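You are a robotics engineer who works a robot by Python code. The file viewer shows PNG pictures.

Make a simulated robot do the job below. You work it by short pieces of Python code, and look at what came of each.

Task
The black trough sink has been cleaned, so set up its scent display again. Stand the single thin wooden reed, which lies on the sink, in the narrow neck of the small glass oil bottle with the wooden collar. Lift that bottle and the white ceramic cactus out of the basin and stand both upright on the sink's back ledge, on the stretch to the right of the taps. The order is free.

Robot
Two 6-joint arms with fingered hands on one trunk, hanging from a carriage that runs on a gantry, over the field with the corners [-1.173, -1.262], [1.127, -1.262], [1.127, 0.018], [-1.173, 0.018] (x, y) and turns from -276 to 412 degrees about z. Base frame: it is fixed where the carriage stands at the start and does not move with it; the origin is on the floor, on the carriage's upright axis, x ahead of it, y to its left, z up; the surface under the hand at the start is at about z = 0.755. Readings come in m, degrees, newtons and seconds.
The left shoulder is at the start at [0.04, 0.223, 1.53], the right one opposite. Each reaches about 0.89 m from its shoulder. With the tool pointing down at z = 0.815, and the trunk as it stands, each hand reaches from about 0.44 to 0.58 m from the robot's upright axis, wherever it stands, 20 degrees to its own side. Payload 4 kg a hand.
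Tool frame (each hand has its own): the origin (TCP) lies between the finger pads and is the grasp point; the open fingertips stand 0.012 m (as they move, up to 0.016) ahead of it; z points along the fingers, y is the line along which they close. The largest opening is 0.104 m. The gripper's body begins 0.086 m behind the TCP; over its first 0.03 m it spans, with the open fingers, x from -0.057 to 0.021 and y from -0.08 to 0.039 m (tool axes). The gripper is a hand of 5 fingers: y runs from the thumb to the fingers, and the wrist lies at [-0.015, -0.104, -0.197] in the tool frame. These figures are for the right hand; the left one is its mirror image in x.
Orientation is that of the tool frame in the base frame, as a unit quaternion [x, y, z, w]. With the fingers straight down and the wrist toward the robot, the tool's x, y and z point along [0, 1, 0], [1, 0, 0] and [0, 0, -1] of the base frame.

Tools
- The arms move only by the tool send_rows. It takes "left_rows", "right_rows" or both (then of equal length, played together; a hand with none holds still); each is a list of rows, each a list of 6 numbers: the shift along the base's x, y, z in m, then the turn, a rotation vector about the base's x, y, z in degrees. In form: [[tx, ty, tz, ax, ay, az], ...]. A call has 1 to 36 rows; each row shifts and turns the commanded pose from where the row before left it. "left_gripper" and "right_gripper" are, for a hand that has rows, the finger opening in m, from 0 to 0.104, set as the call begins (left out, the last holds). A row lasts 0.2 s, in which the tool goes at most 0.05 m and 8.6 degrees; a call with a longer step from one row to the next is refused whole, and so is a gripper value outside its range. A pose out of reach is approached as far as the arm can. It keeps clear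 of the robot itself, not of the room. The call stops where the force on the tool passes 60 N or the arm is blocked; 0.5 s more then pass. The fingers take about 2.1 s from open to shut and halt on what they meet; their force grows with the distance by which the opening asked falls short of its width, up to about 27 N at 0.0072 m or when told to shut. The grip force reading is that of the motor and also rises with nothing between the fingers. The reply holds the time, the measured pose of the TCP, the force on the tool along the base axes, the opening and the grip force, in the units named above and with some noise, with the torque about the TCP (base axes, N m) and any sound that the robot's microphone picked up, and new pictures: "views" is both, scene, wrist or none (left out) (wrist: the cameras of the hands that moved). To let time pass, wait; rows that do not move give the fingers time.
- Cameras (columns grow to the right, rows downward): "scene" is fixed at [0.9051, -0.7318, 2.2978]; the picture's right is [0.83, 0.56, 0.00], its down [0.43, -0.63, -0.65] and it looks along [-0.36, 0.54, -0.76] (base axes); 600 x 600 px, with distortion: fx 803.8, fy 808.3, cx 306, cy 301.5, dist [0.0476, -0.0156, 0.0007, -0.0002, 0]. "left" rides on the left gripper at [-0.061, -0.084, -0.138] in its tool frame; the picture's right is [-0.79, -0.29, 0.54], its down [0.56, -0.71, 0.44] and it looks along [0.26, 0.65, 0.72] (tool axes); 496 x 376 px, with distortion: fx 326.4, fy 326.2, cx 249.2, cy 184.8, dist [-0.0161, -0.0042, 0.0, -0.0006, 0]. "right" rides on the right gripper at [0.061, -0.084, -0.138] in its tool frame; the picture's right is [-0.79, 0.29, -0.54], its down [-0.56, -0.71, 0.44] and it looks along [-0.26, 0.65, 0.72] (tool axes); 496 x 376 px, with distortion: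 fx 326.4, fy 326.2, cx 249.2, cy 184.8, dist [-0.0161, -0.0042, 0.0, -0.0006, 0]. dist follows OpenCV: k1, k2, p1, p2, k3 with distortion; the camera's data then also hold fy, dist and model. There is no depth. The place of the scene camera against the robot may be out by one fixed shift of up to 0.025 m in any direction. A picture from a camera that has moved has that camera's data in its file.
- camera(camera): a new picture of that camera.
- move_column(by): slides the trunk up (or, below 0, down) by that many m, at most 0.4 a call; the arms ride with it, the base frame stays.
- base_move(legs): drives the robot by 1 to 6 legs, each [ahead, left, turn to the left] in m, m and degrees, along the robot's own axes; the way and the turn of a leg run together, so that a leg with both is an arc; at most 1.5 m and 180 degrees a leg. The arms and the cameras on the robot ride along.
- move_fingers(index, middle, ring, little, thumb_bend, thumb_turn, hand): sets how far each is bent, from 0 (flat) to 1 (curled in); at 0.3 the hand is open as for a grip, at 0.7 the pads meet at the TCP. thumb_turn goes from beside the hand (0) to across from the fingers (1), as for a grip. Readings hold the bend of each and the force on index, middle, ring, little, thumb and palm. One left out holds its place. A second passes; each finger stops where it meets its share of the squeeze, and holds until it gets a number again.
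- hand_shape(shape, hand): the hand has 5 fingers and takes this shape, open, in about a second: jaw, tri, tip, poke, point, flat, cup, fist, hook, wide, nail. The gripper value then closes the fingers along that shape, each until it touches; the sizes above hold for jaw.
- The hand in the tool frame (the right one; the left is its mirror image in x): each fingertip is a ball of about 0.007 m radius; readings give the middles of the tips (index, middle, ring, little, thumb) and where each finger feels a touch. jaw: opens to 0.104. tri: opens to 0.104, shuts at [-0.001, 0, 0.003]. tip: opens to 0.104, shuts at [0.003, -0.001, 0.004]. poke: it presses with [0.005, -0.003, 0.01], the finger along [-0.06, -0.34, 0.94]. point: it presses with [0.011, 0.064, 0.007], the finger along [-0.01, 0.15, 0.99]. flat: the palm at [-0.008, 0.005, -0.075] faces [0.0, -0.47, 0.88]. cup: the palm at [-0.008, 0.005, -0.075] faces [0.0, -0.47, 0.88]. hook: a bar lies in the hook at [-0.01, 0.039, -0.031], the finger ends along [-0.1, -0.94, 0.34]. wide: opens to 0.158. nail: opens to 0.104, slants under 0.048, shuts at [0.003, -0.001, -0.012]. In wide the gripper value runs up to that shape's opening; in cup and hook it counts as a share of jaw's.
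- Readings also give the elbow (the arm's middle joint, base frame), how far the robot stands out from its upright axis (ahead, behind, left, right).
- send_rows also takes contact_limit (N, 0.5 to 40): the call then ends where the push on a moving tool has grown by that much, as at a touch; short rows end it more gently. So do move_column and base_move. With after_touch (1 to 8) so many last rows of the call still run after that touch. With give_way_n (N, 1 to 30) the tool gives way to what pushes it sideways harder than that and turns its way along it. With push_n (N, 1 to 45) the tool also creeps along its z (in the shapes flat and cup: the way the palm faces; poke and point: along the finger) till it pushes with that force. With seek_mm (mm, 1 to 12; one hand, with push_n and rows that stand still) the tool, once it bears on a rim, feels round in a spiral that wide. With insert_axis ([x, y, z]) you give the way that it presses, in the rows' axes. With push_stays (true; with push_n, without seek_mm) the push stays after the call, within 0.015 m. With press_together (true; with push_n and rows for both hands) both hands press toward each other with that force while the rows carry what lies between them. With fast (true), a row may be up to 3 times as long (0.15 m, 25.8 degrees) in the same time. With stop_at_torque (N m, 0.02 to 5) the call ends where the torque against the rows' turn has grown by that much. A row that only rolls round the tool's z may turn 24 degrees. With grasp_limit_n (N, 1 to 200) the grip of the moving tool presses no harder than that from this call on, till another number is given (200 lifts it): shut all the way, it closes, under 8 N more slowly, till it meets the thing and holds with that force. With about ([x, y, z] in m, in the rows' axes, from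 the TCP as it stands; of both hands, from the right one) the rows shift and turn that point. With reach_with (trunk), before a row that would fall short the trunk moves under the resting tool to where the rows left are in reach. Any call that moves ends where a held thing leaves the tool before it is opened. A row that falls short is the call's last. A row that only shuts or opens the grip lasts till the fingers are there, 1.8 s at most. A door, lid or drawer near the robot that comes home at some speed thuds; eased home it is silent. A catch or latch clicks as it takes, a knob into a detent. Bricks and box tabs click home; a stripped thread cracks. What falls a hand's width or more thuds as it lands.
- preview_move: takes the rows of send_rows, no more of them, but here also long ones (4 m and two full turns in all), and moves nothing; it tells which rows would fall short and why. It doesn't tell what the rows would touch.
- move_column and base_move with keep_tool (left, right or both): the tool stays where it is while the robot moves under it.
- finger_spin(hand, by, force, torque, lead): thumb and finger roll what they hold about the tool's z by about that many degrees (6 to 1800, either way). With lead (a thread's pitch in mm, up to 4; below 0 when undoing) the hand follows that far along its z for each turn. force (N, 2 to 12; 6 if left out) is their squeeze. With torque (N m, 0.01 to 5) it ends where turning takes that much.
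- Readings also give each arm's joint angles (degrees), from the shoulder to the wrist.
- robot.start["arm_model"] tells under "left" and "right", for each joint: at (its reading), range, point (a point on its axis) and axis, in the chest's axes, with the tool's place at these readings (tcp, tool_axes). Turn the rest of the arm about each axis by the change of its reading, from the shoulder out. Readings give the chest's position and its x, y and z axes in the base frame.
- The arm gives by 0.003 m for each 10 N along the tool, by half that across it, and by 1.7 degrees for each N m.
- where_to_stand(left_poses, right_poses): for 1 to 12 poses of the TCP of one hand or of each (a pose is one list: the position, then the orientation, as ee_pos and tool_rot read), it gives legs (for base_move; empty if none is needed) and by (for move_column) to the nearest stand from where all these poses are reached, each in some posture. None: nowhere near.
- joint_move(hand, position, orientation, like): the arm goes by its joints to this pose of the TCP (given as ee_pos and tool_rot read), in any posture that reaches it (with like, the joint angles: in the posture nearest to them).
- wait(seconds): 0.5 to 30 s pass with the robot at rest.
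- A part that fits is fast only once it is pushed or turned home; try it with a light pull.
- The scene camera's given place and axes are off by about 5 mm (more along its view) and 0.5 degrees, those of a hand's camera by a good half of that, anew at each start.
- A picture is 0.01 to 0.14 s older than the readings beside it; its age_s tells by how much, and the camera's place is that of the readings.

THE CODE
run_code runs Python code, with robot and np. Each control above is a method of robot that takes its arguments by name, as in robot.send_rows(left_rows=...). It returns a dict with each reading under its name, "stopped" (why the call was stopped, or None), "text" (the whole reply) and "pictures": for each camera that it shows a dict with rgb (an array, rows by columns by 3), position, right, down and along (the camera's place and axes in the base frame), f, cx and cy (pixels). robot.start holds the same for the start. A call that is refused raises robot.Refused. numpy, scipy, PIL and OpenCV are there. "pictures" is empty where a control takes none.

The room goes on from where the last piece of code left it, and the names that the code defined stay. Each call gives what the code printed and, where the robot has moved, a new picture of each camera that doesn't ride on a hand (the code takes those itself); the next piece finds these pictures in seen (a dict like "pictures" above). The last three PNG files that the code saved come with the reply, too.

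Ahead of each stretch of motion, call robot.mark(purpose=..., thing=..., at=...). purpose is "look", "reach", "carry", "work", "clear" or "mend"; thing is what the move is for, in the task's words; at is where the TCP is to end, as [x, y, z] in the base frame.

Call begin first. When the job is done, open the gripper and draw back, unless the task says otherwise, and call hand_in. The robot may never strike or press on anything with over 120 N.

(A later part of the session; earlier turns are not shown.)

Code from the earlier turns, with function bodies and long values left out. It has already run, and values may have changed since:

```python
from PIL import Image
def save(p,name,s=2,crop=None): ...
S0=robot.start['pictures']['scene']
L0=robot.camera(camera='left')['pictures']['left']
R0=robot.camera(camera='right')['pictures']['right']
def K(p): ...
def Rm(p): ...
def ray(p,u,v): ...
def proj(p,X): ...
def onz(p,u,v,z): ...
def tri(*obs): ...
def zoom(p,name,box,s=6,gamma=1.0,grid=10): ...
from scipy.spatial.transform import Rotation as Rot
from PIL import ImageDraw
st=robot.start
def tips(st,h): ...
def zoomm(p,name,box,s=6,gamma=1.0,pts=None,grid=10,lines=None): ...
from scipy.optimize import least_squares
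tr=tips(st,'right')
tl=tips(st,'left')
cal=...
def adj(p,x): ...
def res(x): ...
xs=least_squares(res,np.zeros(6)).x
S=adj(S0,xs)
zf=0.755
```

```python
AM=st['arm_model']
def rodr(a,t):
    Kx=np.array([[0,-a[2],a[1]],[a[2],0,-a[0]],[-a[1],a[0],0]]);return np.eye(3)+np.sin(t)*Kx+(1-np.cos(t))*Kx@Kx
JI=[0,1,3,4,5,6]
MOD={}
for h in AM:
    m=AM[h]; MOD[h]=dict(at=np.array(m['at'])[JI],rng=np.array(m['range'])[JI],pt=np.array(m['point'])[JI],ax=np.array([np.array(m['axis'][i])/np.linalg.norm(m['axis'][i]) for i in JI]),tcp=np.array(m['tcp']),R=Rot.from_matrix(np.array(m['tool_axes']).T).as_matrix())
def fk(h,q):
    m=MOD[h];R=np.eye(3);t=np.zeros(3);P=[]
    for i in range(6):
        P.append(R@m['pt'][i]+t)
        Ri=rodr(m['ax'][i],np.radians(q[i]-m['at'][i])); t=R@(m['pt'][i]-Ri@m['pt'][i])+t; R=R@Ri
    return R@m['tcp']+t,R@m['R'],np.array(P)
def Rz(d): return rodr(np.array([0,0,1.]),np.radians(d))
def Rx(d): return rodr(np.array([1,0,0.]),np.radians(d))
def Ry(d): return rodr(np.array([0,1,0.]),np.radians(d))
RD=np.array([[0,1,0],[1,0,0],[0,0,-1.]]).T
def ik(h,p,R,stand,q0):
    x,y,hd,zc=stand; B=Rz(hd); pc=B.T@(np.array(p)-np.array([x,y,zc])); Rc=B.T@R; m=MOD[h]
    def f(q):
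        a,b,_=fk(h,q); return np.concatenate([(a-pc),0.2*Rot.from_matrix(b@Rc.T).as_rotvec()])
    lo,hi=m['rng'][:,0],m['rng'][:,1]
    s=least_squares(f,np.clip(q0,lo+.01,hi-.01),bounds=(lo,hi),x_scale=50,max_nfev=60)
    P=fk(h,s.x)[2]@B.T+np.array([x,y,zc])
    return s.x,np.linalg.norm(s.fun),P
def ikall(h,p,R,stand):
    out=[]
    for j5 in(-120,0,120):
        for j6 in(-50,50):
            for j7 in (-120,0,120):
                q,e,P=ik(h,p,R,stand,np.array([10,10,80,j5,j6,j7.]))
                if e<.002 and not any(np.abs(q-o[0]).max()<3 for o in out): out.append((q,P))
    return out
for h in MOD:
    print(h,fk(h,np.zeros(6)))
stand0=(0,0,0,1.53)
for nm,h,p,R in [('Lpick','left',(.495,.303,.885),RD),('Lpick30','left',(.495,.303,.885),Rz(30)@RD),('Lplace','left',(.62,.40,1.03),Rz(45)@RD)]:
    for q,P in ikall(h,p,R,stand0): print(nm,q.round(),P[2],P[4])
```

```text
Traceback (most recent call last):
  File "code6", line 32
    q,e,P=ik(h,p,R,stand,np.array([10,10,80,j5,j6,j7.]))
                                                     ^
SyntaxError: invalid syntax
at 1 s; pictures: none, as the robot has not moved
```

```python
AM=st['arm_model']
def rodr(a,t):
    Kx=np.array([[0,-a[2],a[1]],[a[2],0,-a[0]],[-a[1],a[0],0]]);return np.eye(3)+np.sin(t)*Kx+(1-np.cos(t))*Kx@Kx
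JI=[0,1,3,4,5,6]
MOD={}
for h in AM:
    m=AM[h]; MOD[h]=dict(at=np.array(m['at'])[JI],rng=np.array(m['range'])[JI],pt=np.array(m['point'])[JI],ax=np.array([np.array(m['axis'][i])/np.linalg.norm(m['axis'][i]) for i in JI]),tcp=np.array(m['tcp']),R=Rot.from_matrix(np.array(m['tool_axes']).T).as_matrix())
def fk(h,q):
    m=MOD[h];R=np.eye(3);t=np.zeros(3);P=[]
    for i in range(6):
        P.append(R@m['pt'][i]+t)
        Ri=rodr(m['ax'][i],np.radians(q[i]-m['at'][i])); t=R@(m['pt'][i]-Ri@m['pt'][i])+t; R=R@Ri
    return R@m['tcp']+t,R@m['R'],np.array(P)
def Rz(d): return rodr(np.array([0,0,1.]),np.radians(d))
def Rx(d): return rodr(np.array([1,0,0.]),np.radians(d))
def Ry(d): return rodr(np.array([0,1,0.]),np.radians(d))
RD=np.array([[0,1,0],[1,0,0],[0,0,-1.]]).T
def ik(h,p,R,stand,q0):
    x,y,hd,zc=stand; B=Rz(hd); pc=B.T@(np.array(p)-np.array([x,y,zc])); Rc=B.T@R; m=MOD[h]
    def f(q):
        a,b,_=fk(h,q); return np.concatenate([(a-pc),0.2*Rot.from_matrix(b@Rc.T).as_rotvec()])
    lo,hi=m['rng'][:,0],m['rng'][:,1]
    s=least_squares(f,np.clip(q0,lo+.01,hi-.01),bounds=(lo,hi),x_scale=50,max_nfev=60)
    P=fk(h,s.x)[2]@B.T+np.array([x,y,zc])
    return s.x,np.linalg.norm(s.fun),P
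def ikall(h,p,R,stand):
    out=[]
    for j5 in(-120,0,120):
        for j6 in(-50,50):
            for j7 in (-120,0,120):
                q,e,P=ik(h,p,R,stand,np.array([10.,10,80,j5,j6,j7]))
                if e<.002 and not any(np.abs(q-o[0]).max()<3 for o in out): out.append((q,P))
    return out
for h in MOD:
    print(h,fk(h,np.zeros(6)))
stand0=(0,0,0,1.53)
import time;t0=time.time()
for nm,h,p,R in [('Lpick','left',(.495,.303,.885),RD),('Lpick30','left',(.495,.303,.885),Rz(30)@RD),('Lplace','left',(.62,.40,1.03),Rz(45)@RD)]:
    for q,P in ikall(h,p,R,stand0): print(nm,q.round(),P[2],P[4])
print(time.time()-t0)
```

```text
left (array([ 0.0049,  0.2706, -0.8733]), array([[-0.    ,  0.7987, -0.6017],
       [ 1.    ,  0.0001,  0.    ],
       [ 0.    , -0.6017, -0.7987]]), array([[ 0.04  ,  0.1523,  0.    ],
       [ 0.04  ,  0.223 ,  0.    ],
       [ 0.0703,  0.2231, -0.3441],
       [ 0.04  ,  0.223 , -0.4429],
       [ 0.0401,  0.2855, -0.6529],
       [ 0.0402,  0.2855, -0.708 ]]))
right (array([ 0.0047, -0.2706, -0.8734]), array([[ 0.    ,  0.7986, -0.6018],
       [ 1.    , -0.    ,  0.    ],
       [-0.    , -0.6018, -0.7986]]), array([[ 0.04  , -0.1524,  0.    ],
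       [ 0.04  , -0.223 ,  0.    ],
       [ 0.0703, -0.223 , -0.3441],
       [ 0.04  , -0.223 , -0.443 ],
       [ 0.04  , -0.2856, -0.653 ],
       [ 0.04  , -0.2856, -0.708 ]]))
Lpick [  5.   4.  70.   5. -38.  -2.] [0.1013 0.2464 1.1909] [0.3905 0.3179 1.0822]
Lpick [   6.   18.   63. -152.   33.  165.] [0.1028 0.3274 1.2068] [0.3906 0.3179 1.0823]
Lpick30 [  6.  -2.  63. -30. -40.  48.] [0.1074 0.2136 1.1913] [0.397  0.2637 1.0823]
Lplace [ 29.   6.  58. -22. -61.  50.] [0.2311 0.2606 1.2447] [0.5355 0.3367 1.2273]
2.07794189453125
at 1 s; pictures: none, as the robot has not moved
```

```python
def circ(c,r,n=40):
    t=np.linspace(0,2*np.pi,n); return np.array(c)+r*np.c_[np.cos(t),np.sin(t),0*t]
cb=onz(S,119.8,316.5,0.758);print(cb)
for z in np.arange(.75,1.0,.02): print(round(z,2),proj(S,[cb[0],cb[1],z]))
zoomm(S,'a.png',(70,235,160,340),10,0.9,lines=[circ(cb,.034),circ([cb[0],cb[1],.90],.03),np.array([cb,cb+[0,0,.2]])])
b=np.array([.4896,.3004])
zoomm(L0,'b.png',(235,125,335,225),10,0.8,lines=[circ([*b,.912],.007),circ([*b,.905],.02),circ([*b,.86],.016),circ([*b,.845],.029),circ([*b,.755],.027)])
zoomm(S,'c.png',(390,320,445,385),14,0.8,lines=[circ([*b,.912],.007),circ([*b,.905],.02),circ([*b,.86],.016),circ([*b,.845],.029)])
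```

```text
[-0.2096  0.0703  0.758 ]
0.75 [[120.3815 318.586 ]]
0.77 [[118.976  313.4544]]
0.79 [[117.5482 308.2445]]
0.81 [[116.0977 302.9542]]
0.83 [[114.6237 297.5819]]
0.85 [[113.1258 292.1253]]
0.87 [[111.6033 286.5825]]
0.89 [[110.0556 280.9512]]
0.91 [[108.4821 275.2294]]
0.93 [[106.8821 269.4147]]
0.95 [[105.2548 263.5047]]
0.97 [[103.5996 257.497 ]]
0.99 [[101.9157 251.389 ]]
at 1 s; pictures: a.png, b.png, c.png
```

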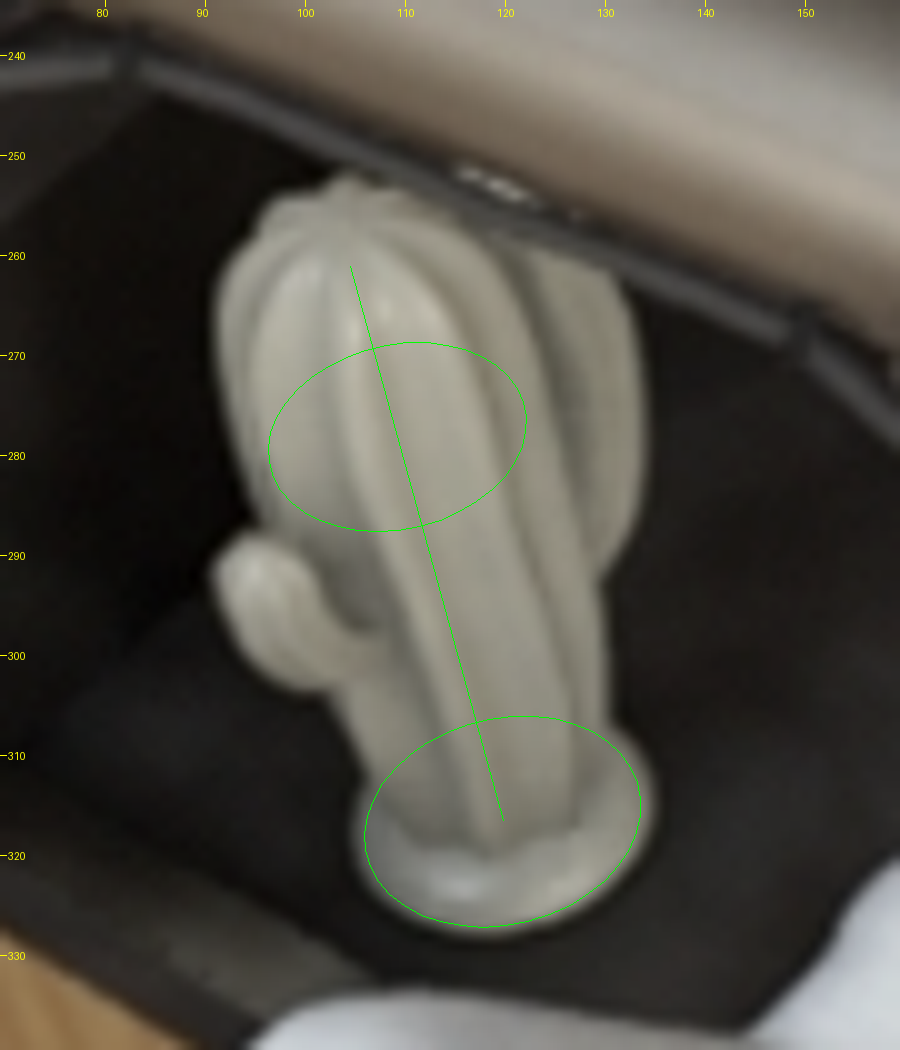

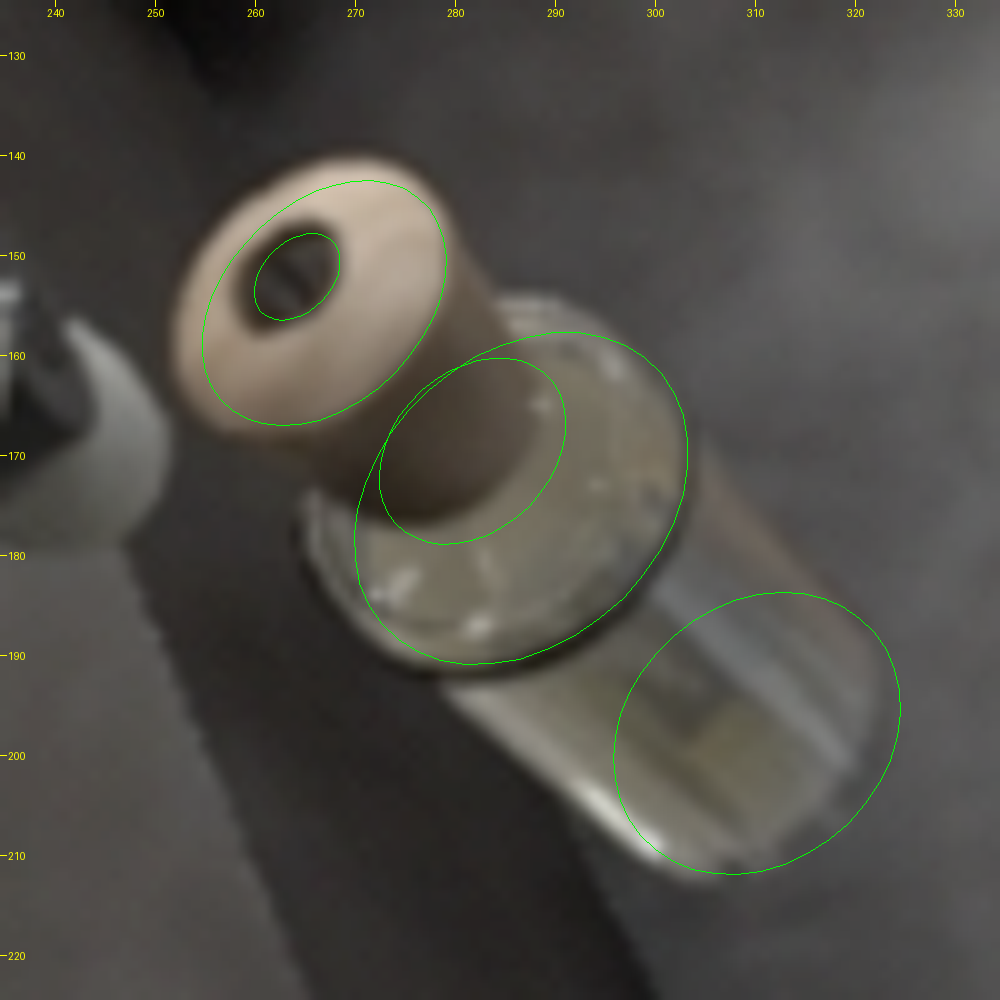

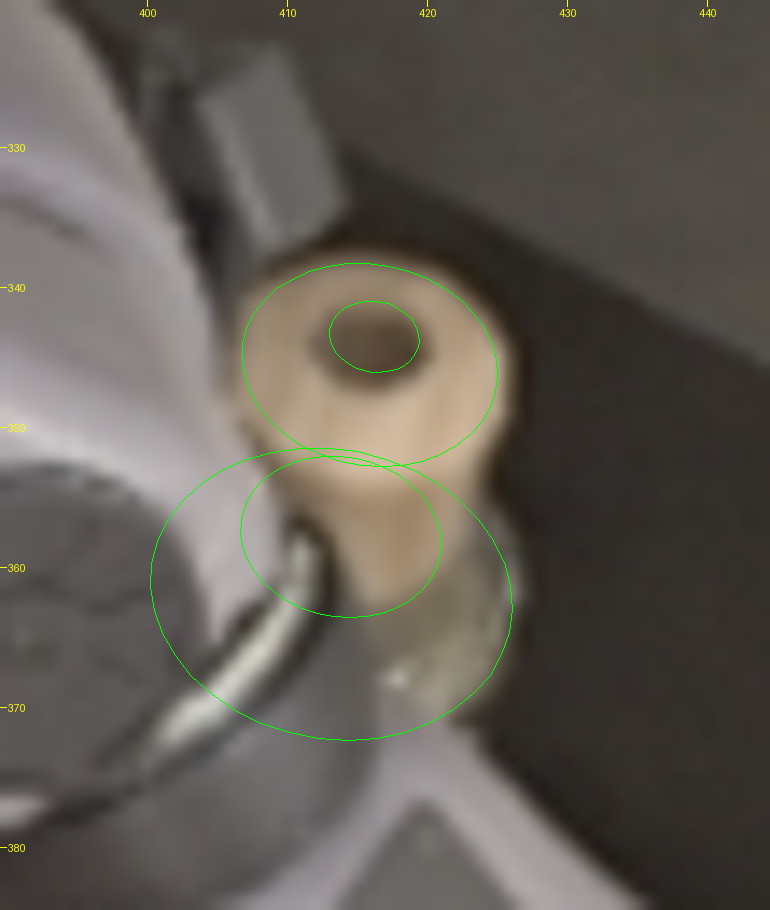

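```python
def ony(p,u,v,y):
    o,d=ray(p,u,v); return o+d*(y-o[1])/d[1]
for y in (.45,.478):
    print(y,'mirror',ony(S,490,208,y),ony(S,230,97,y),ony(S,545,232,y),ony(S,520,200,y))
print('flange',ony(S,390,215,.478),ony(S,351,197,.478))
for y in (.34,.36,.38):print('tap',ony(S,364,247,y),ony(S,370,256,y),ony(S,377,245,y))
zoom(S0,'a.png',(260,150,600,300),3,0.9,20)
def pose(p,R): return [float(v) for v in p]+[float(v) for v in Rot.from_matrix(R).as_quat()]
r=robot.where_to_stand(left_poses=[pose((-.21,.07,.925),RD),pose((-.21,.07,1.12),RD)]);print(r['text'])
r=robot.where_to_stand(right_poses=[pose((-.21,.07,.925),RD),pose((-.21,.07,1.12),RD)]);print(r['text'])
r=robot.where_to_stand(right_poses=[pose((.49,.3,.885),Rz(40)@RD),pose((.68,.4,1.06),Rz(40)@RD)]);print(r['text'])
```

```text
0.45 mirror [0.5353 0.45   1.2213] [-0.1143  0.45    1.222 ] [0.6514 0.45   1.2194] [0.5886 0.45   1.2695]
0.478 mirror [0.5267 0.478  1.1954] [-0.1383  0.478   1.1961] [0.6456 0.478  1.1935] [0.5813 0.478  1.2447]
flange [0.3053 0.478  1.0591] [0.2012 0.478  1.0603]
tap [0.3199 0.34   1.0813] [0.3362 0.34   1.0633] [0.3505 0.34   1.1048]
tap [0.3091 0.36   1.0583] [0.3257 0.36   1.0399] [0.3402 0.36   1.0822]
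tap [0.2983 0.38   1.0353] [0.3152 0.38   1.0165] [0.33   0.38   1.0596]
legs: None
by: None
legs: None
by: None
legs: [[0.15, 0.0, 0.0], [0.0, 0.0, 60.0]]
by: -0.1
at 1 s; pictures: scene, a.png
```

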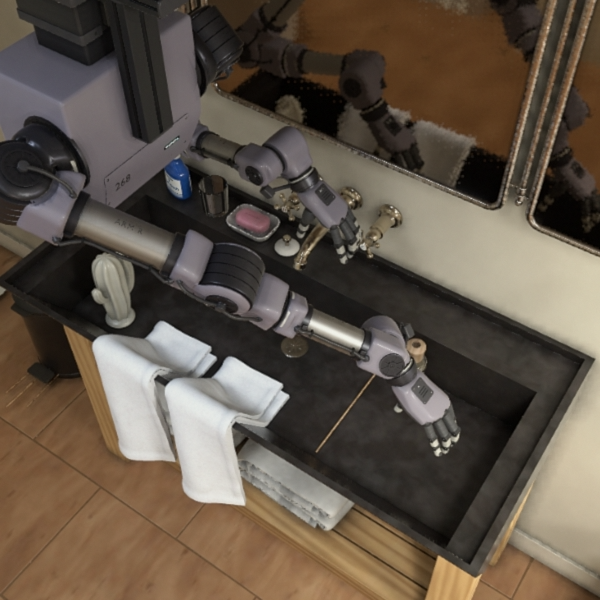

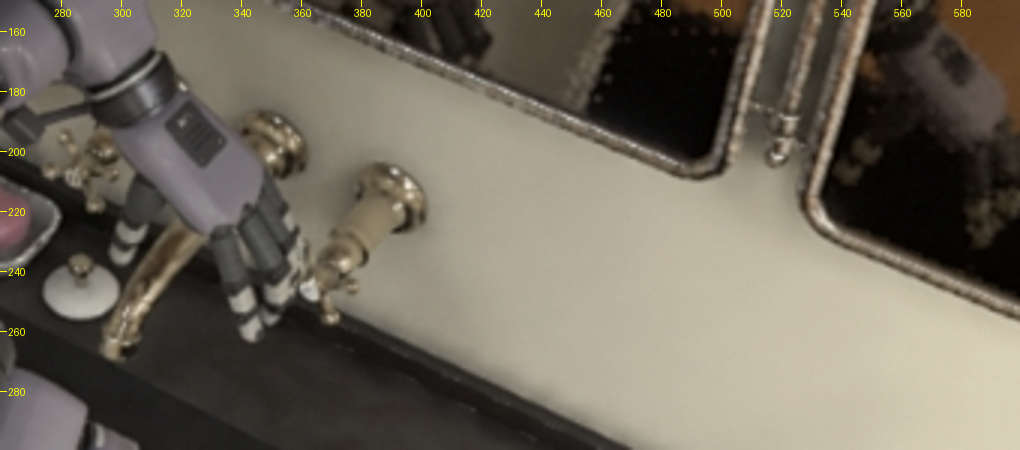

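```python
def segd(P,a,b):
    a=np.array(a,float);b=np.array(b,float);t=np.clip(((P-a)@(b-a))/((b-a)@(b-a)),0,1);return np.linalg.norm(P-(a+t[:,None]*(b-a)),axis=1)
def boxd(P,lo,hi):
    d=np.maximum(np.maximum(np.array(lo)-P,P-np.array(hi)),0);return np.linalg.norm(d,axis=1)
def envd(P,extra=()):
    D={'wall':.478-P[:,1],'mirror':boxd(P,(-.2,.445,1.19),(1.4,.6,2.5)),'ledge':boxd(P,(-.42,.344,0),(.83,.6,.895)),
       'rside':boxd(P,(.755,-.09,0),(.83,.6,.915)),'lside':boxd(P,(-.42,-.09,0),(-.35,.6,.915)),'front':boxd(P,(-.42,-.095,0),(.83,-.06,.915)),
       'towel':boxd(P,(-.13,-.11,0),(.33,-.03,.935)),
       'spout':np.minimum(segd(P,(.2,.478,1.06),(.2,.3,1.06)),segd(P,(.2,.3,1.06),(.2,.262,1.017)))-.018,
       'tapR':segd(P,(.305,.478,1.06),(.305,.385,1.06))-.037,'tapL':segd(P,(.095,.478,1.06),(.095,.385,1.06))-.037,
       'stuff':boxd(P,(-.33,.35,.89),(.12,.47,1.06))}
    for nm,a,b,r in extra: D[nm]=segd(P,a,b)-r
    return D
def spheres(h,q,stand):
    x,y,hd,zc=stand;B=Rz(hd);o=np.array([x,y,zc]);p,R,P=fk(h,q);p=B@p+o;R=B@R;P=P@B.T+o
    m=MOD[h]
    # forearm axis
    Rr=np.eye(3)
    for i in range(3): Rr=Rr@rodr(m['ax'][i],np.radians(q[i]-m['at'][i]))
    ax=B@Rr@m['ax'][3]; e=P[3]+ax*((P[4]-P[3])@ax)
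    sg=1 if h=='right' else -1
    L=[(P[1]+(P[2]-P[1])*t,.055) for t in(.3,.6)]+[(P[2],.075),(P[3],.055)]+[(P[3]+(e-P[3])*t,.04) for t in(.33,.66)]+[(e,.05),(P[4],.05),(P[5],.04)]
    L+=[(p+R@np.array([sg*a,b,c]),r) for a,b,c,r in [(.061,-.084,-.138,.025),(-.015,-.03,-.11,.04),(0,.01,-.08,.025),(-.035,.01,-.08,.025)]]
    return np.array([l[0] for l in L]),np.array([l[1] for l in L])
def clear(h,q,stand,extra=()):
    C,r=spheres(h,q,stand);D=envd(C,extra);k=min(D,key=lambda n:(D[n]-r).min());return round(float((D[k]-r).min()),3),k,int((D[k]-r).argmin())
def RH(al):
    a=np.radians(al);z=np.array([np.cos(a),np.sin(a),0]);x=np.array([0,0,-1.]);return np.c_[x,np.cross(z,x),z]
def show(h,nm,p,R,stand):
    o=ikall(h,p,R,stand)
    if not o: print('  ',nm,'NONE')
    for q,P in o: print('  ',nm,q.round(),clear(h,q,stand))
for stand in [(.40,-.12,65,1.43),(.45,-.18,80,1.43)]:
    print(stand)
    show('right','cplace',(.68,.4,1.065),Rz(40)@RD,stand)
    show('right','bpick',(.49,.3,.885),Rz(35)@RD,stand)
    show('right','bplace',(.53,.4,1.03),Rz(40)@RD,stand)
    show('left','rpick',(.408,.085,.755),RD,stand)
    show('left','ins0',(.53,.4,1.29),RH(30),stand)
    show('left','ins1',(.53,.4,1.125),RH(30),stand)
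```

```text
(0.4, -0.12, 65, 1.43)
   cplace NONE
   bpick NONE
   bplace NONE
   rpick [ -30.    0.   85. -133.   48.   85.] (0.023, 'towel', 4)
   rpick [-30. -16.  99.  25. -60. -86.] (0.029, 'towel', 9)
   ins0 NONE
   ins1 [ -13.  -10.  103. -142.    0. -138.] (0.075, 'mirror', 11)
(0.45, -0.18, 80, 1.43)
   cplace [  29.  -15.   91.  142.   90. -146.] (0.027, 'mirror', 9)
   bpick NONE
   bplace NONE
   rpick [ -16.    2.   77. -135.   62.   78.] (0.008, 'towel', 4)
   rpick [-17. -13.  92.  26. -72. -92.] (0.029, 'towel', 9)
   ins0 [   8.  -15.  115. -163.   37. -120.] (0.051, 'mirror', 11)
   ins1 [ -0. -21.  85. -87.  12. 156.] (0.075, 'mirror', 11)
at 1 s; pictures: none, as the robot has not moved
```

```python
for stand in [(-.28,-.35,90,1.53),(-.4,-.35,80,1.53),(-.6,-.15,45,1.53)]:
    print(stand)
    for yaw in (0,30,150,180):
        show('right','cpick%d'%yaw,(-.21,.07,.925),Rz(yaw)@RD,stand)
        show('right','clift%d'%yaw,(-.21,.07,1.12),Rz(yaw)@RD,stand)
for stand in [(.5,-.2,90,1.45)]:
    print(stand)
    show('right','cplace',(.70,.4,1.065),Rz(90)@RD,stand)
    show('right','cplace',(.70,.4,1.065),Rz(50)@RD,stand)
    show('left','bpick',(.49,.3,.885),Rz(30)@RD,stand)
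    show('left','bplace',(.51,.4,1.03),Rz(80)@RD,stand)
    show('left','rpick',(.408,.085,.755),RD,stand)
    for al in (20,45):
        show('left','ins0',(.51,.4,1.29),RH(al),stand)
        show('left','ins1',(.51,.4,1.125),RH(al),stand)
```

```text
(-0.28, -0.35, 90, 1.53)
   cpick0 NONE
   clift0 NONE
   cpick30 NONE
   clift30 NONE
   cpick150 [   1.   -1.   75. -144.   61.  107.] (0.108, 'towel', 10)
   cpick150 [  1. -16.  87.  17. -70. -66.] (0.108, 'towel', 10)
   clift150 [   5.   -0.  109. -149.   93.  127.] (0.215, 'towel', 3)
   cpick180 [ 10. -13.  77.  24. -86. -89.] (0.109, 'towel', 9)
   cpick180 [  11.    0.   63. -142.   78.   80.] (0.109, 'towel', 9)
   clift180 [  13.    0.   97. -141.  106.  103.] (0.207, 'towel', 2)
(-0.4, -0.35, 80, 1.53)
   cpick0 [  9. -21.  75. 122.  83. -91.] (0.093, 'towel', 12)
   clift0 NONE
   cpick30 [  -1.  -19.   87.  130.   64. -121.] (0.091, 'towel', 12)
   clift30 NONE
   cpick150 [   9.    5.   65. -136.   67.   95.] (0.105, 'towel', 6)
   cpick150 [  8.  -8.  80.  28. -76. -74.] (0.108, 'towel', 10)
   clift150 [  12.    8.   99. -137.   94.  119.] (0.224, 'towel', 3)
   clift150 [  11.  -13.  112.   23. -108.  -59.] (0.244, 'towel', 2)
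   cpick180 [ 18.  -7.  67.  30. -91. -99.] (0.109, 'towel', 9)
   cpick180 [  20.    4.   51. -139.   82.   68.] (0.109, 'towel', 9)
   clift180 [  20.    6.   87. -135.  110.   92.] (0.227, 'towel', 2)
(-0.6, -0.15, 45, 1.53)
   cpick0 [  -5.  -18.   91.  134.   61. -127.] (0.093, 'towel', 12)
   clift0 NONE
   cpick30 [  -8.   -9.   94.  160.   50. -161.] (0.091, 'towel', 12)
   clift30 NONE
   cpick150 [  17.   -7.   69.   30.  -94. -103.] (0.108, 'towel', 10)
   cpick150 [  18.    5.   53. -140.   86.   65.] (0.104, 'towel', 6)
   clift150 [  19.    6.   88. -135.  113.   89.] (0.24, 'towel', 3)
   cpick180 [  27.  -10.   51.   20. -102. -129.] (0.109, 'towel', 9)
   cpick180 [  28.    2.   40. -154.   96.   40.] (0.109, 'towel', 9)
   clift180 NONE
(0.5, -0.2, 90, 1.45)
   cplace [ 24. -11.  92. -11. -79.  -0.] (0.032, 'mirror', 12)
   cplace [ 27. -19.  80. -42. -80.  42.] (0.033, 'mirror', 11)
   cplace [  26.   -3.   95.  154.   90. -147.] (0.033, 'mirror', 11)
   bpick [  15.   -7.   65. -153.   63.  112.] (0.046, 'ledge', 12)
   bpick [ 15. -21.  74.  11. -69. -60.] (0.046, 'ledge', 12)
   bplace NONE
   rpick [ -8. -10.  80.  28. -75. -99.] (0.029, 'towel', 9)
   rpick [  -7.    2.   65. -136.   66.   69.] (0.011, 'towel', 5)
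   ins0 [  15.   -9.   98. -130.   41. -143.] (0.038, 'mirror', 12)
   ins1 [  9. -12.  72. -88.  30. 164.] (0.056, 'tapR', 10)
   ins1 [  8. -17.  95.  55. -37.  22.] (0.056, 'tapR', 10)
   ins0 NONE
   ins1 NONE
at 1 s; pictures: none, as the robot has not moved
```

```python
def marg(h,q):
    m=MOD[h]['rng'];return np.minimum(q-m[:,0],m[:,1]-q)
def evalst(stand,tasks):
    out=[]
    for h,nm,p,R,q0 in tasks:
        q,e,P=ik(h,p,R,stand,np.array(q0,float)); out.append((nm,q,e,(marg(h,q)*[1,1,.5,1,1,1]).min()-e*2000))
    return out
def T(al,bx=.50,cx=.70):
    return [('right','cplace',(cx,.397,1.065),Rz(90)@RD,[24,-11,92,-11,-79,0]),
    ('right','cabove',(cx,.3,1.10),Rz(90)@RD,[24,-11,92,-11,-79,0]),
    ('left','bpick',(.49,.3,.885),Rz(20)@RD,[15,-21,74,11,-69,-60]),
    ('left','blift',(.49,.3,1.05),Rz(40)@RD,[15,-21,74,11,-69,-60]),
    ('left','bplace',(bx,.4,1.03),Rz(70)@RD,[15,-21,74,11,-69,-30]),
    ('left','rpick',(.408,.085,.755),RD,[-8,-10,80,28,-75,-99]),
    ('left','ins0',(bx,.4,1.29),RH(al),[8,-17,95,55,-37,22]),
    ('left','ins1',(bx,.4,1.125),RH(al),[8,-17,95,55,-37,22])]
best=[];t0=time.time()
for x in (.5,.55,.6):
  for y in (-.15,-.25):
    for hd in (85,95):
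      for zc in (1.43,1.53):
        o=evalst((x,y,hd,zc),T(15)); best.append((min(a[3] for a in o),(x,y,hd,zc),o))
best.sort(key=lambda a:-a[0])
for b_ in best[:5]:
    print(b_[0],b_[1])
    for a in b_[2]: print('   ',a[0],a[1].round(),round(a[2],4))
print(time.time()-t0)
```

```text
3.120674302571848 (0.5, -0.25, 85, 1.53)
    cplace [ 32. -13.  62. -12. -58.   1.] 0.0
    cabove [ 16. -18.  93. -14. -73.  -6.] 0.0
    bpick [ 35. -11.  31.  30. -51. -77.] 0.0
    blift [ 18. -20.  85.   6. -76. -43.] 0.0
    bplace [ 32. -20.  54. -14. -51.  -4.] 0.0
    rpick [   9.   -4.   44.   40.  -57. -108.] 0.0
    ins0 [ 17.  -9.  99.  48. -42.  41.] 0.0
    ins1 [ 18.  -2.  70.  91. -32.  -3.] 0.0
-5.980654044958634 (0.5, -0.25, 85, 1.43)
    cplace [ 36. -15.  75. -13. -74.  -1.] 0.0
    cabove [ 24. -21. 103. -17. -89.  -9.] 0.0
    bpick [ 24. -14.  67.  20. -74. -64.] 0.0
    blift [ 23. -23.  96.   3. -92. -41.] 0.003
    bplace [ 33. -23.  70. -15. -68.  -7.] 0.0
    rpick [ -4.  -6.  82.  32. -76. -93.] 0.0
    ins0 [ 23. -12. 108.  35. -53.  54.] 0.0
    ins1 [ 16.  -6.  91.  61. -36.  28.] 0.0
-14.124481881147272 (0.6, -0.25, 95, 1.53)
    cplace [ 27. -15.  69. -20. -60.  12.] 0.0
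    cabove [ 12. -23.  97. -25. -71.   2.] 0.0
    bpick [ 43.  -9.  16.  36. -50. -90.] 0.0107
    blift [ 22. -17.  80.  13. -79. -52.] 0.0
    bplace [ 36. -19.  49.  -5. -51. -17.] 0.0
    rpick [  25.   -0.   18.   45.  -56. -125.] 0.0032
    ins0 [ 23.  -5.  92.  61. -48.  34.] 0.0
    ins1 [ 27.   0.  57.  97. -44.  -9.] 0.0
-20.026402928238742 (0.55, -0.25, 95, 1.53)
    cplace [ 26.  -9.  73. -14. -62.   9.] 0.0
    cabove [ 11. -15. 100. -17. -74.   2.] 0.0
    bpick [ 43. -14.  16.  32. -46. -87.] 0.0134
    blift [ 22. -23.  77.   7. -76. -51.] 0.0
    bplace [ 38. -23.  43. -11. -47. -11.] 0.0004
    rpick [  25.   -5.   17.   42.  -53. -122.] 0.0009
    ins0 [ 23. -12.  91.  55. -48.  33.] 0.0
    ins1 [ 26.  -5.  57.  93. -41. -10.] 0.0
-22.3037613875775 (0.55, -0.25, 85, 1.53)
    cplace [ 32. -19.  60. -19. -56.   5.] 0.0
    cabove [ 17. -23.  91. -18. -71.  -6.] 0.0112
    bpick [ 31.  -6.  39.  33. -56. -78.] 0.0
    blift [ 17. -13.  89.  12. -79. -44.] 0.0
    bplace [ 30. -15.  60.  -8. -54.  -9.] 0.0
    rpick [   9.    1.   45.   45.  -59. -111.] 0.0
    ins0 [ 16.  -0. 101.  55. -42.  43.] 0.0
    ins1 [ 17.   4.  71.  97. -34.  -3.] 0.0
3.1328299045562744
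at 1 s; pictures: none, as the robot has not moved
```

```python
C=(-.12,-.35,105,1.53)
pv=np.array([-.17,.06,1.07]);Rv=Rz(165)@RD
for nm,p,R in [('view',pv,Rv),('pick',(-.21,.07,.925),Rz(180)@RD),('lift',(-.2,.08,1.10),Rz(130)@RD)]:
    q,e,P=ik('right',p,R,C,np.array([10,-10,80,20,-80,-70.]));print(nm,q.round(),e,clear('right',q,C))
    if nm=='view': qv=q
qR=np.array(st['right_joint angles'])[JI];qL=np.array(st['left_joint angles'])[JI]
for t in np.linspace(0,1,9):
    q=qR+(qv-qR)*t;p,R,_=fk('right',q);print(round(t,2),p+[0,0,1.53],clear('right',q,stand0))
def twist(s,leg,t,mode='arc'):
    a,l,th=np.array(leg)*t;r=np.radians(th)
    if mode=='arc' and abs(r)>1e-6: d=np.array([np.sin(r)*a-(1-np.cos(r))*l,(1-np.cos(r))*a+np.sin(r)*l])/r
    else: d=np.array([a,l])
    d=Rz(s[2])[:2,:2]@d;return (s[0]+d[0],s[1]+d[1],s[2]+th,s[3])
def legto(s,g):
    d=Rz(-s[2])[:2,:2]@(np.array(g[:2])-s[:2]);th=g[2]-s[2];r=np.radians(th)
    if abs(r)<1e-6: return [float(d[0]),float(d[1]),0.]
    c=1/np.tan(r/2);return [float(r/2*(c*d[0]+d[1])),float(r/2*(-d[0]+c*d[1])),float(th)]
def tipclear(h,q,s):
    p,R,_=fk(h,q);B=Rz(s[2]);T_=(p+np.array(st[h+'_fingertips'])@R.T)@B.T+[s[0],s[1],s[3]]
    D=envd(T_,[('cactus',(-.21,.07,.76),(-.21,.07,.94),.035)]);k=min(D,key=lambda n:D[n].min());return round(float(D[k].min())-.008,3),k
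l1=[-.04,-.17,20];s1=twist(stand0,l1,1);l2=legto(s1,C);print(l1,l2)
for mode in('arc','lin'):
    s=stand0
    for leg in(l1,l2):
        for t in np.linspace(.2,1,5):
            u=twist(s,leg,t,mode);print(mode,np.round(u,2),clear('left',qL,u),tipclear('left',qL,u),tipclear('right',qv,u))
        s=u
```

```text
view [  1. -23. 112.  12. -95. -61.] 0.013421600194847677 (0.213, 'towel', 11)
pick [  7. -19.  77.  17. -75. -77.] 1.606972246463413e-07 (0.109, 'towel', 9)
lift [  2. -23. 112.   8. -85. -31.] 0.06269732710117627 (0.204, 'stuff', 12)
0.0 [0.6157 0.0929 0.9812] (0.163, 'front', 12)
0.12 [0.6807 0.1156 1.0218] (0.177, 'rside', 12)
0.25 [0.707  0.1359 1.073 ] (0.209, 'rside', 12)
0.38 [0.6972 0.1493 1.1139] (0.207, 'front', 7)
0.5 [0.6622 0.1502 1.1313] (0.204, 'front', 7)
0.62 [0.6136 0.1314 1.1234] (0.212, 'front', 7)
0.75 [0.5574 0.0873 1.0996] (0.213, 'towel', 9)
0.88 [0.4923 0.0184 1.0757] (0.21, 'towel', 2)
1.0 [ 0.4121 -0.0657  1.0675] (0.204, 'towel', 2)
[-0.04, -0.17, 20] [-0.22777017903005145, 0.017809698746633743, 85.0]
arc [-0.01 -0.03  4.    1.53] (0.077, 'spout', 12) (0.034, 'spout') (0.132, 'towel')
arc [-0.01 -0.07  8.    1.53] (0.073, 'spout', 12) (0.037, 'spout') (0.134, 'towel')
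arc [-0.01 -0.1  12.    1.53] (0.08, 'spout', 12) (0.025, 'spout') (0.135, 'towel')
arc [-0.01 -0.14 16.    1.53] (0.096, 'spout', 12) (0.034, 'spout') (0.138, 'towel')
arc [-0.01 -0.17 20.    1.53] (0.117, 'spout', 12) (0.054, 'spout') (0.141, 'towel')
arc [-0.05 -0.19 37.    1.53] (0.147, 'stuff', 12) (0.092, 'stuff') (0.12, 'towel')
arc [-0.09 -0.22 54.    1.53] (0.182, 'stuff', 12) (0.114, 'cactus') (0.108, 'spout')
arc [-0.11 -0.26 71.    1.53] (0.236, 'lside', 12) (0.129, 'cactus') (0.124, 'spout')
arc [-0.12 -0.3  88.    1.53] (0.236, 'lside', 11) (0.169, 'lside') (0.136, 'cactus')
arc [ -0.12  -0.35 105.     1.53] (0.25, 'front', 11) (0.178, 'front') (0.084, 'cactus')
lin [-0.01 -0.03  4.    1.53] (0.076, 'spout', 12) (0.035, 'spout') (0.132, 'towel')
lin [-0.02 -0.07  8.    1.53] (0.073, 'spout', 12) (0.033, 'spout') (0.132, 'towel')
lin [-0.02 -0.1  12.    1.53] (0.082, 'spout', 12) (0.02, 'spout') (0.131, 'towel')
lin [-0.03 -0.14 16.    1.53] (0.103, 'spout', 12) (0.036, 'spout') (0.13, 'towel')
lin [-0.04 -0.17 20.    1.53] (0.132, 'spout', 12) (0.067, 'spout') (0.129, 'towel')
lin [-0.08 -0.18 37.    1.53] (0.14, 'stuff', 12) (0.084, 'stuff') (0.12, 'towel')
lin [-0.13 -0.19 54.    1.53] (0.16, 'stuff', 12) (0.102, 'stuff') (0.087, 'spout')
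lin [-0.17 -0.21 71.    1.53] (0.218, 'stuff', 12) (0.162, 'stuff') (0.106, 'stuff')
lin [-0.22 -0.22 88.    1.53] (0.246, 'lside', 11) (0.18, 'lside') (0.08, 'stuff')
lin [ -0.26  -0.23 105.     1.53] (0.294, 'lside', 11) (0.237, 'front') (0.095, 'stuff')
at 1 s; pictures: none, as the robot has not moved
```

```python
C=(-.30,-.36,95,1.53)
pv=np.array([-.17,.06,1.07]);Rv=Rz(165)@RD
for nm,p,R in [('view',pv,Rv),('pick',(-.21,.07,.925),Rz(180)@RD),('lift',(-.2,.08,1.0),Rz(170)@RD),('lift',(-.13,.12,1.10),Rz(110)@RD)]:
    q,e,P=ik('right',p,R,C,np.array([10,-10,80,20,-80,-70.]));print(nm,q.round(),round(e,4),clear('right',q,C))
    if nm=='view': qv=q
for t in np.linspace(0,1,6):
    q=qR+(qv-qR)*t;p,R,_=fk('right',q);print(round(t,2),p+[0,0,1.53],clear('right',q,stand0))
l1=[-.02,-.19,10];s1=twist(stand0,l1,1);l2=legto(s1,C);print(l1,l2)
for mode in('arc','lin'):
    s=stand0
    for leg in(l1,l2):
        for t in np.linspace(.2,1,5):
            u=twist(s,leg,t,mode);print(mode,np.round(u,2),clear('left',qL,u),tipclear('left',qL,u),tipclear('right',qv,u))
        s=u
```

```text
view [   2.   -1.  115.   34. -100.  -59.] 0.0 (0.214, 'towel', 11)
pick [  8.  -6.  81.  31. -86. -86.] 0.0 (0.109, 'towel', 9)
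lift [  5.  -5.  98.  30. -92. -71.] 0.0 (0.175, 'towel', 11)
lift [  1.  -8. 117.   2. -83. -17.] 0.0 (0.216, 'stuff', 12)
0.0 [0.6157 0.0929 0.9812] (0.163, 'front', 12)
0.2 [0.7224 0.0766 1.0482] (0.183, 'rside', 12)
0.4 [0.7223 0.0578 1.1128] (0.181, 'front', 7)
0.6 [0.6461 0.0279 1.1192] (0.193, 'front', 9)
0.8 [ 0.5359 -0.0459  1.083 ] (0.203, 'towel', 2)
1.0 [ 0.4071 -0.1661  1.07  ] (0.198, 'towel', 2)
[-0.02, -0.19, 10] [-0.3456745031657915, 0.1452856265888641, 85.0]
arc [-0.   -0.04  2.    1.53] (0.082, 'spout', 12) (0.034, 'spout') (0.148, 'front')
arc [-0.01 -0.08  4.    1.53] (0.083, 'spout', 12) (0.061, 'spout') (0.156, 'front')
arc [-0.01 -0.11  6.    1.53] (0.092, 'spout', 12) (0.067, 'spout') (0.165, 'front')
arc [-0.01 -0.15  8.    1.53] (0.109, 'spout', 12) (0.076, 'spout') (0.177, 'towel')
arc [-0.   -0.19 10.    1.53] (0.13, 'spout', 12) (0.092, 'spout') (0.192, 'towel')
arc [-0.08 -0.19 27.    1.53] (0.149, 'stuff', 12) (0.098, 'stuff') (0.125, 'towel')
arc [-0.15 -0.2  44.    1.53] (0.156, 'stuff', 12) (0.1, 'stuff') (0.125, 'towel')
arc [-0.22 -0.24 61.    1.53] (0.213, 'stuff', 12) (0.16, 'stuff') (0.127, 'towel')
arc [-0.27 -0.29 78.    1.53] (0.246, 'lside', 11) (0.177, 'lside') (0.142, 'towel')
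arc [-0.3  -0.36 95.    1.53] (0.298, 'front', 11) (0.246, 'lside') (0.084, 'cactus')
lin [-0.   -0.04  2.    1.53] (0.082, 'spout', 12) (0.034, 'spout') (0.148, 'front')
lin [-0.01 -0.08  4.    1.53] (0.082, 'spout', 12) (0.062, 'spout') (0.155, 'front')
lin [-0.01 -0.11  6.    1.53] (0.091, 'spout', 12) (0.063, 'spout') (0.163, 'towel')
lin [-0.02 -0.15  8.    1.53] (0.108, 'spout', 12) (0.071, 'spout') (0.172, 'towel')
lin [-0.02 -0.19 10.    1.53] (0.13, 'spout', 12) (0.087, 'spout') (0.184, 'towel')
lin [-0.09 -0.17 27.    1.53] (0.14, 'stuff', 12) (0.088, 'stuff') (0.124, 'towel')
lin [-0.17 -0.16 44.    1.53] (0.124, 'stuff', 12) (0.064, 'stuff') (0.125, 'towel')
lin [-0.24 -0.14 61.    1.53] (0.144, 'stuff', 12) (0.075, 'stuff') (0.098, 'spout')
lin [-0.31 -0.12 78.    1.53] (0.254, 'wall', 12) (0.195, 'lside') (0.036, 'stuff')
lin [-0.39 -0.11 95.    1.53] (0.325, 'wall', 11) (0.294, 'wall') (0.002, 'stuff')
at 1 s; pictures: none, as the robot has not moved
```

```python
def brief(r,hs=('left','right')):
    print('t',r['time'],'stopped',r['stopped'],'base',r.get('robot x, y, heading'),'chest',r.get('chest position'))
    for h in hs:
        if h+'_ee_pos' in r:
            print(' ',h,r[h+'_ee_pos'],r[h+'_tool_rot'],'F',r[h+'_ft_force'],'T',r[h+'_wrist_torque'],'open',r[h+'_opening'],'grip',r[h+'_grip_force'],'ff',r[h+'_finger forces'],'q',r[h+'_joint angles'])
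    for ln in r['text'].split('\n'):
        if any(w in ln.lower() for w in('sound','heard','short','click','thud','bump')): print('  !!',ln)
def q7(q): return [float(q[0]),float(q[1]),0.]+[float(v) for v in q[2:]]
l1=[-.06,-.28,20];s1=twist(stand0,l1,1);l2=legto(s1,C)
for mode in('arc','lin'):
    s=stand0;mn=[]
    for leg in(l1,l2):
        for t in np.linspace(.1,1,10):
            u=twist(s,leg,t,mode);mn.append((clear('left',qL,u)[0],tipclear('left',qL,u)[0],tipclear('right',qv,u)[0]))
        s=u
    print(mode,np.min(mn,axis=0),u)
p,R,_=fk('right',qv);p=p+[0,0,1.53]
robot.mark(purpose='reach',thing='white ceramic cactus',at=[float(v) for v in pv])
r=robot.joint_move(hand='right',position=[float(v) for v in p],orientation=pose(p,R)[3:],like=q7(qv));brief(r)
```

```text
arc [0.077 0.028 0.084] (np.float64(-0.3), np.float64(-0.36), np.float64(95.0), 1.53)
lin [0.077 0.028 0.025] (np.float64(-0.3562793537514571), np.float64(-0.15468186085093727), np.float64(95.0), 1.53)
t 5.0 stopped None base [0.0015, -0.001, 0.1] chest [-0.0008, -0.0005, 1.5304]
  left [0.251, 0.2856, 1.0957] [0.707, 0.707, -0.001, 0.0] F [0.7, 0.0, 0.6] T [0.0, 0.01, -0.04] open 0.1035 grip 0.0 ff [0.1, 0.1, 0.1, 0.0, 0.0, 0.0] q [-42.4, 8.5, 0.0, 143.8, 1.7, -64.3, 7.6]
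  right [0.4087, -0.1654, 1.07] [0.172, 0.985, -0.001, 0.0] F [0.1, -0.2, -0.2] T [-0.01, -0.01, -0.02] open 0.1037 grip 0.0 ff [0.0, 0.1, 0.0, 0.0, 0.0, 0.0] q [1.8, -1.2, 0.0, 115.1, 33.9, -100.8, -58.9]
at 5 s; pictures: scene
```

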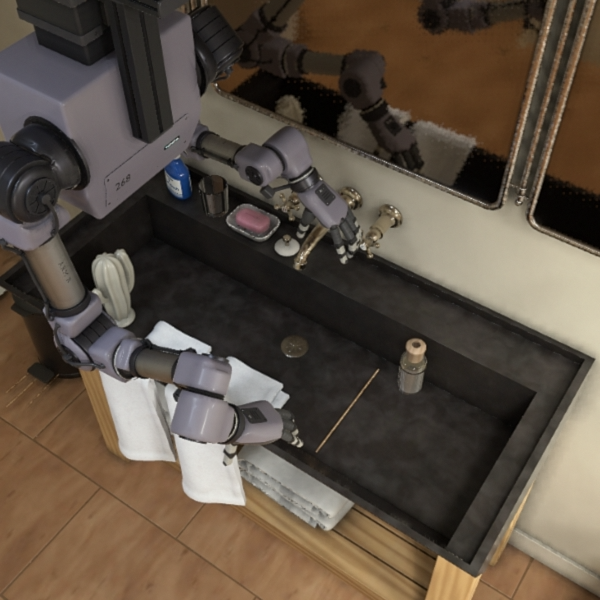

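```python
S1=adj(seen['scene'],xs); st1=r
R1=robot.camera(camera='right')['pictures']['right']
zoomm(S1,'a.png',(340,320,450,410),9,0.7)
zoomm(S1,'b.png',(70,235,160,340),9,0.9)
zoomm(R1,'c.png',(0,0,496,376),2,0.7,grid=20)
```

```text
at 5 s; pictures: a.png, b.png, c.png
```

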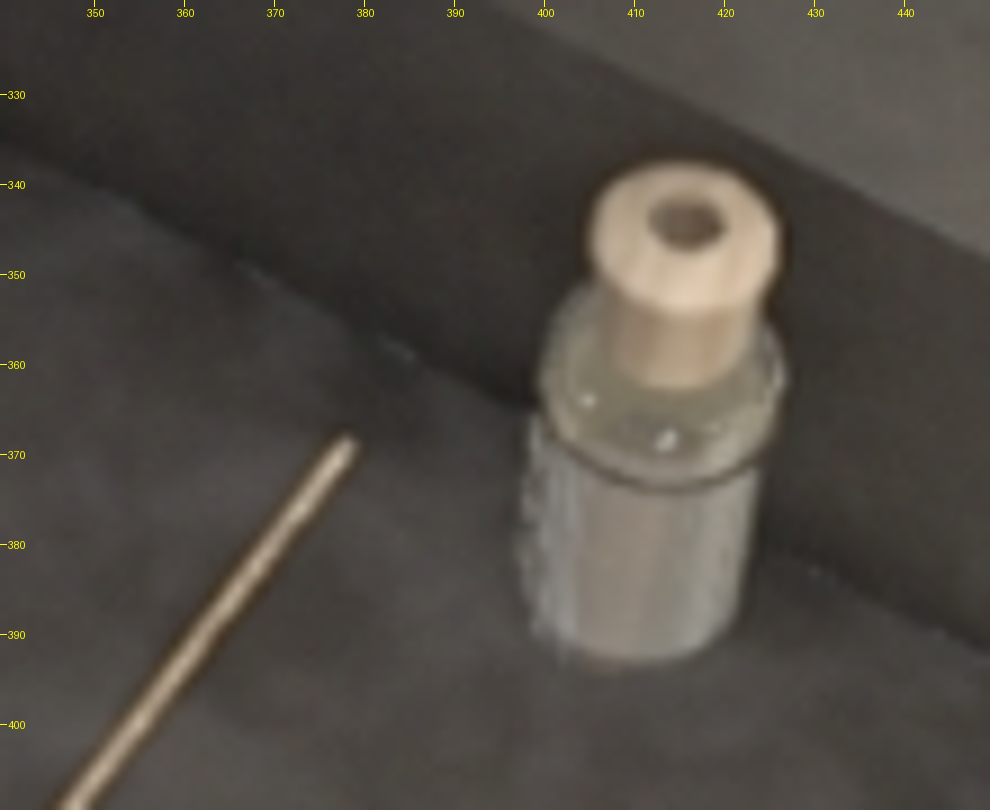

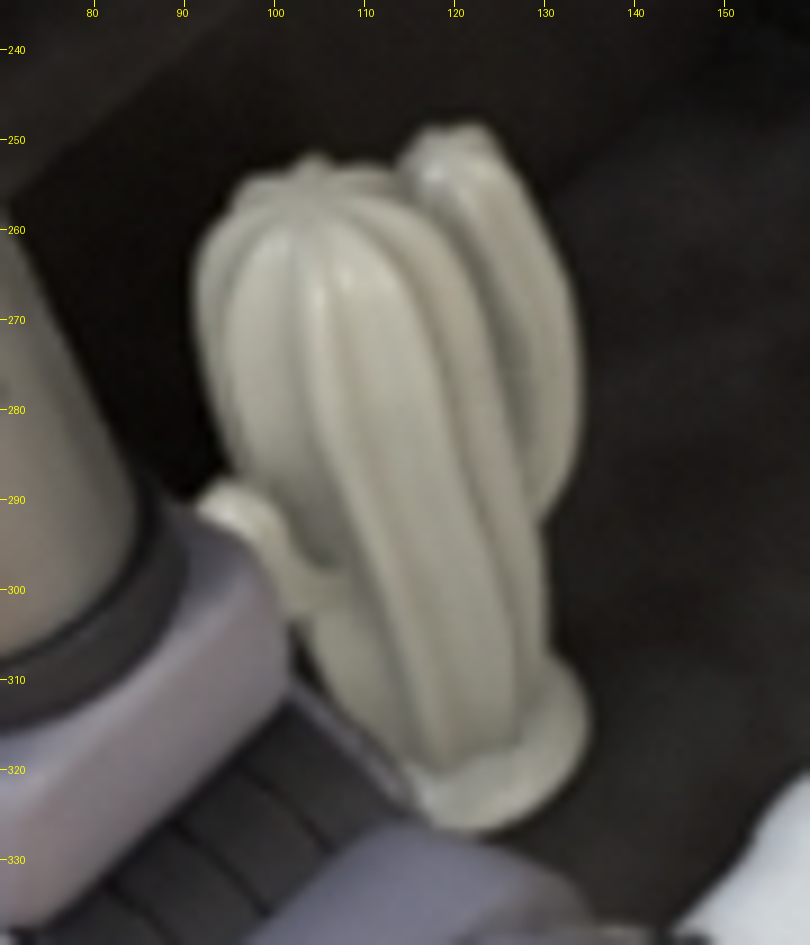

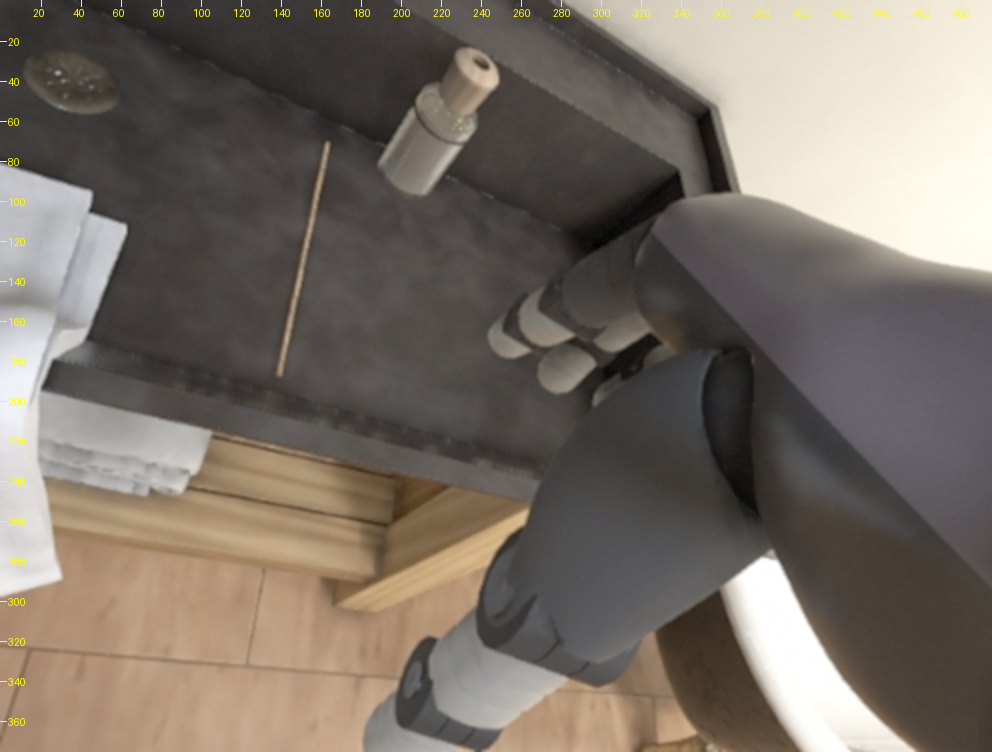

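```python
r=robot.base_move(legs=[[float(v) for v in l1],l2]);brief(r)
R2=robot.camera(camera='right')['pictures']['right'];st2=r
zoomm(R2,'c.png',(0,0,496,376),2,0.8,grid=20,pts=[[-.2096,.0703,.97],[-.2096,.0703,.758]])
zoomm(R1,'a.png',(120,10,270,200),6,0.8)
```

```text
t 10.3 stopped None base [-0.2897, -0.3586, 95.7] chest [-0.2949, -0.3622, 1.5298]
  left [-0.604, -0.1409, 1.0953] [-0.05, 0.999, 0.001, 0.0] F [1.0, -0.3, 0.7] T [-0.05, 0.04, -0.05] open 0.1036 grip 0.0 ff [0.0, 0.0, 0.0, 0.0, 0.0, 0.0] q [-42.4, 8.5, 0.0, 143.8, 1.7, -64.2, 7.6]
  right [-0.1696, 0.0614, 1.0702] [-0.615, 0.789, -0.001, 0.0] F [-0.1, 0.4, 0.1] T [-0.02, -0.02, -0.01] open 0.1037 grip 0.1 ff [0.1, 0.0, 0.1, 0.0, 0.0, 0.0] q [1.9, -1.2, 0.0, 115.0, 33.8, -100.8, -58.9]
  !! cut short: leg 2
at 10 s; pictures: scene, c.png, a.png
```

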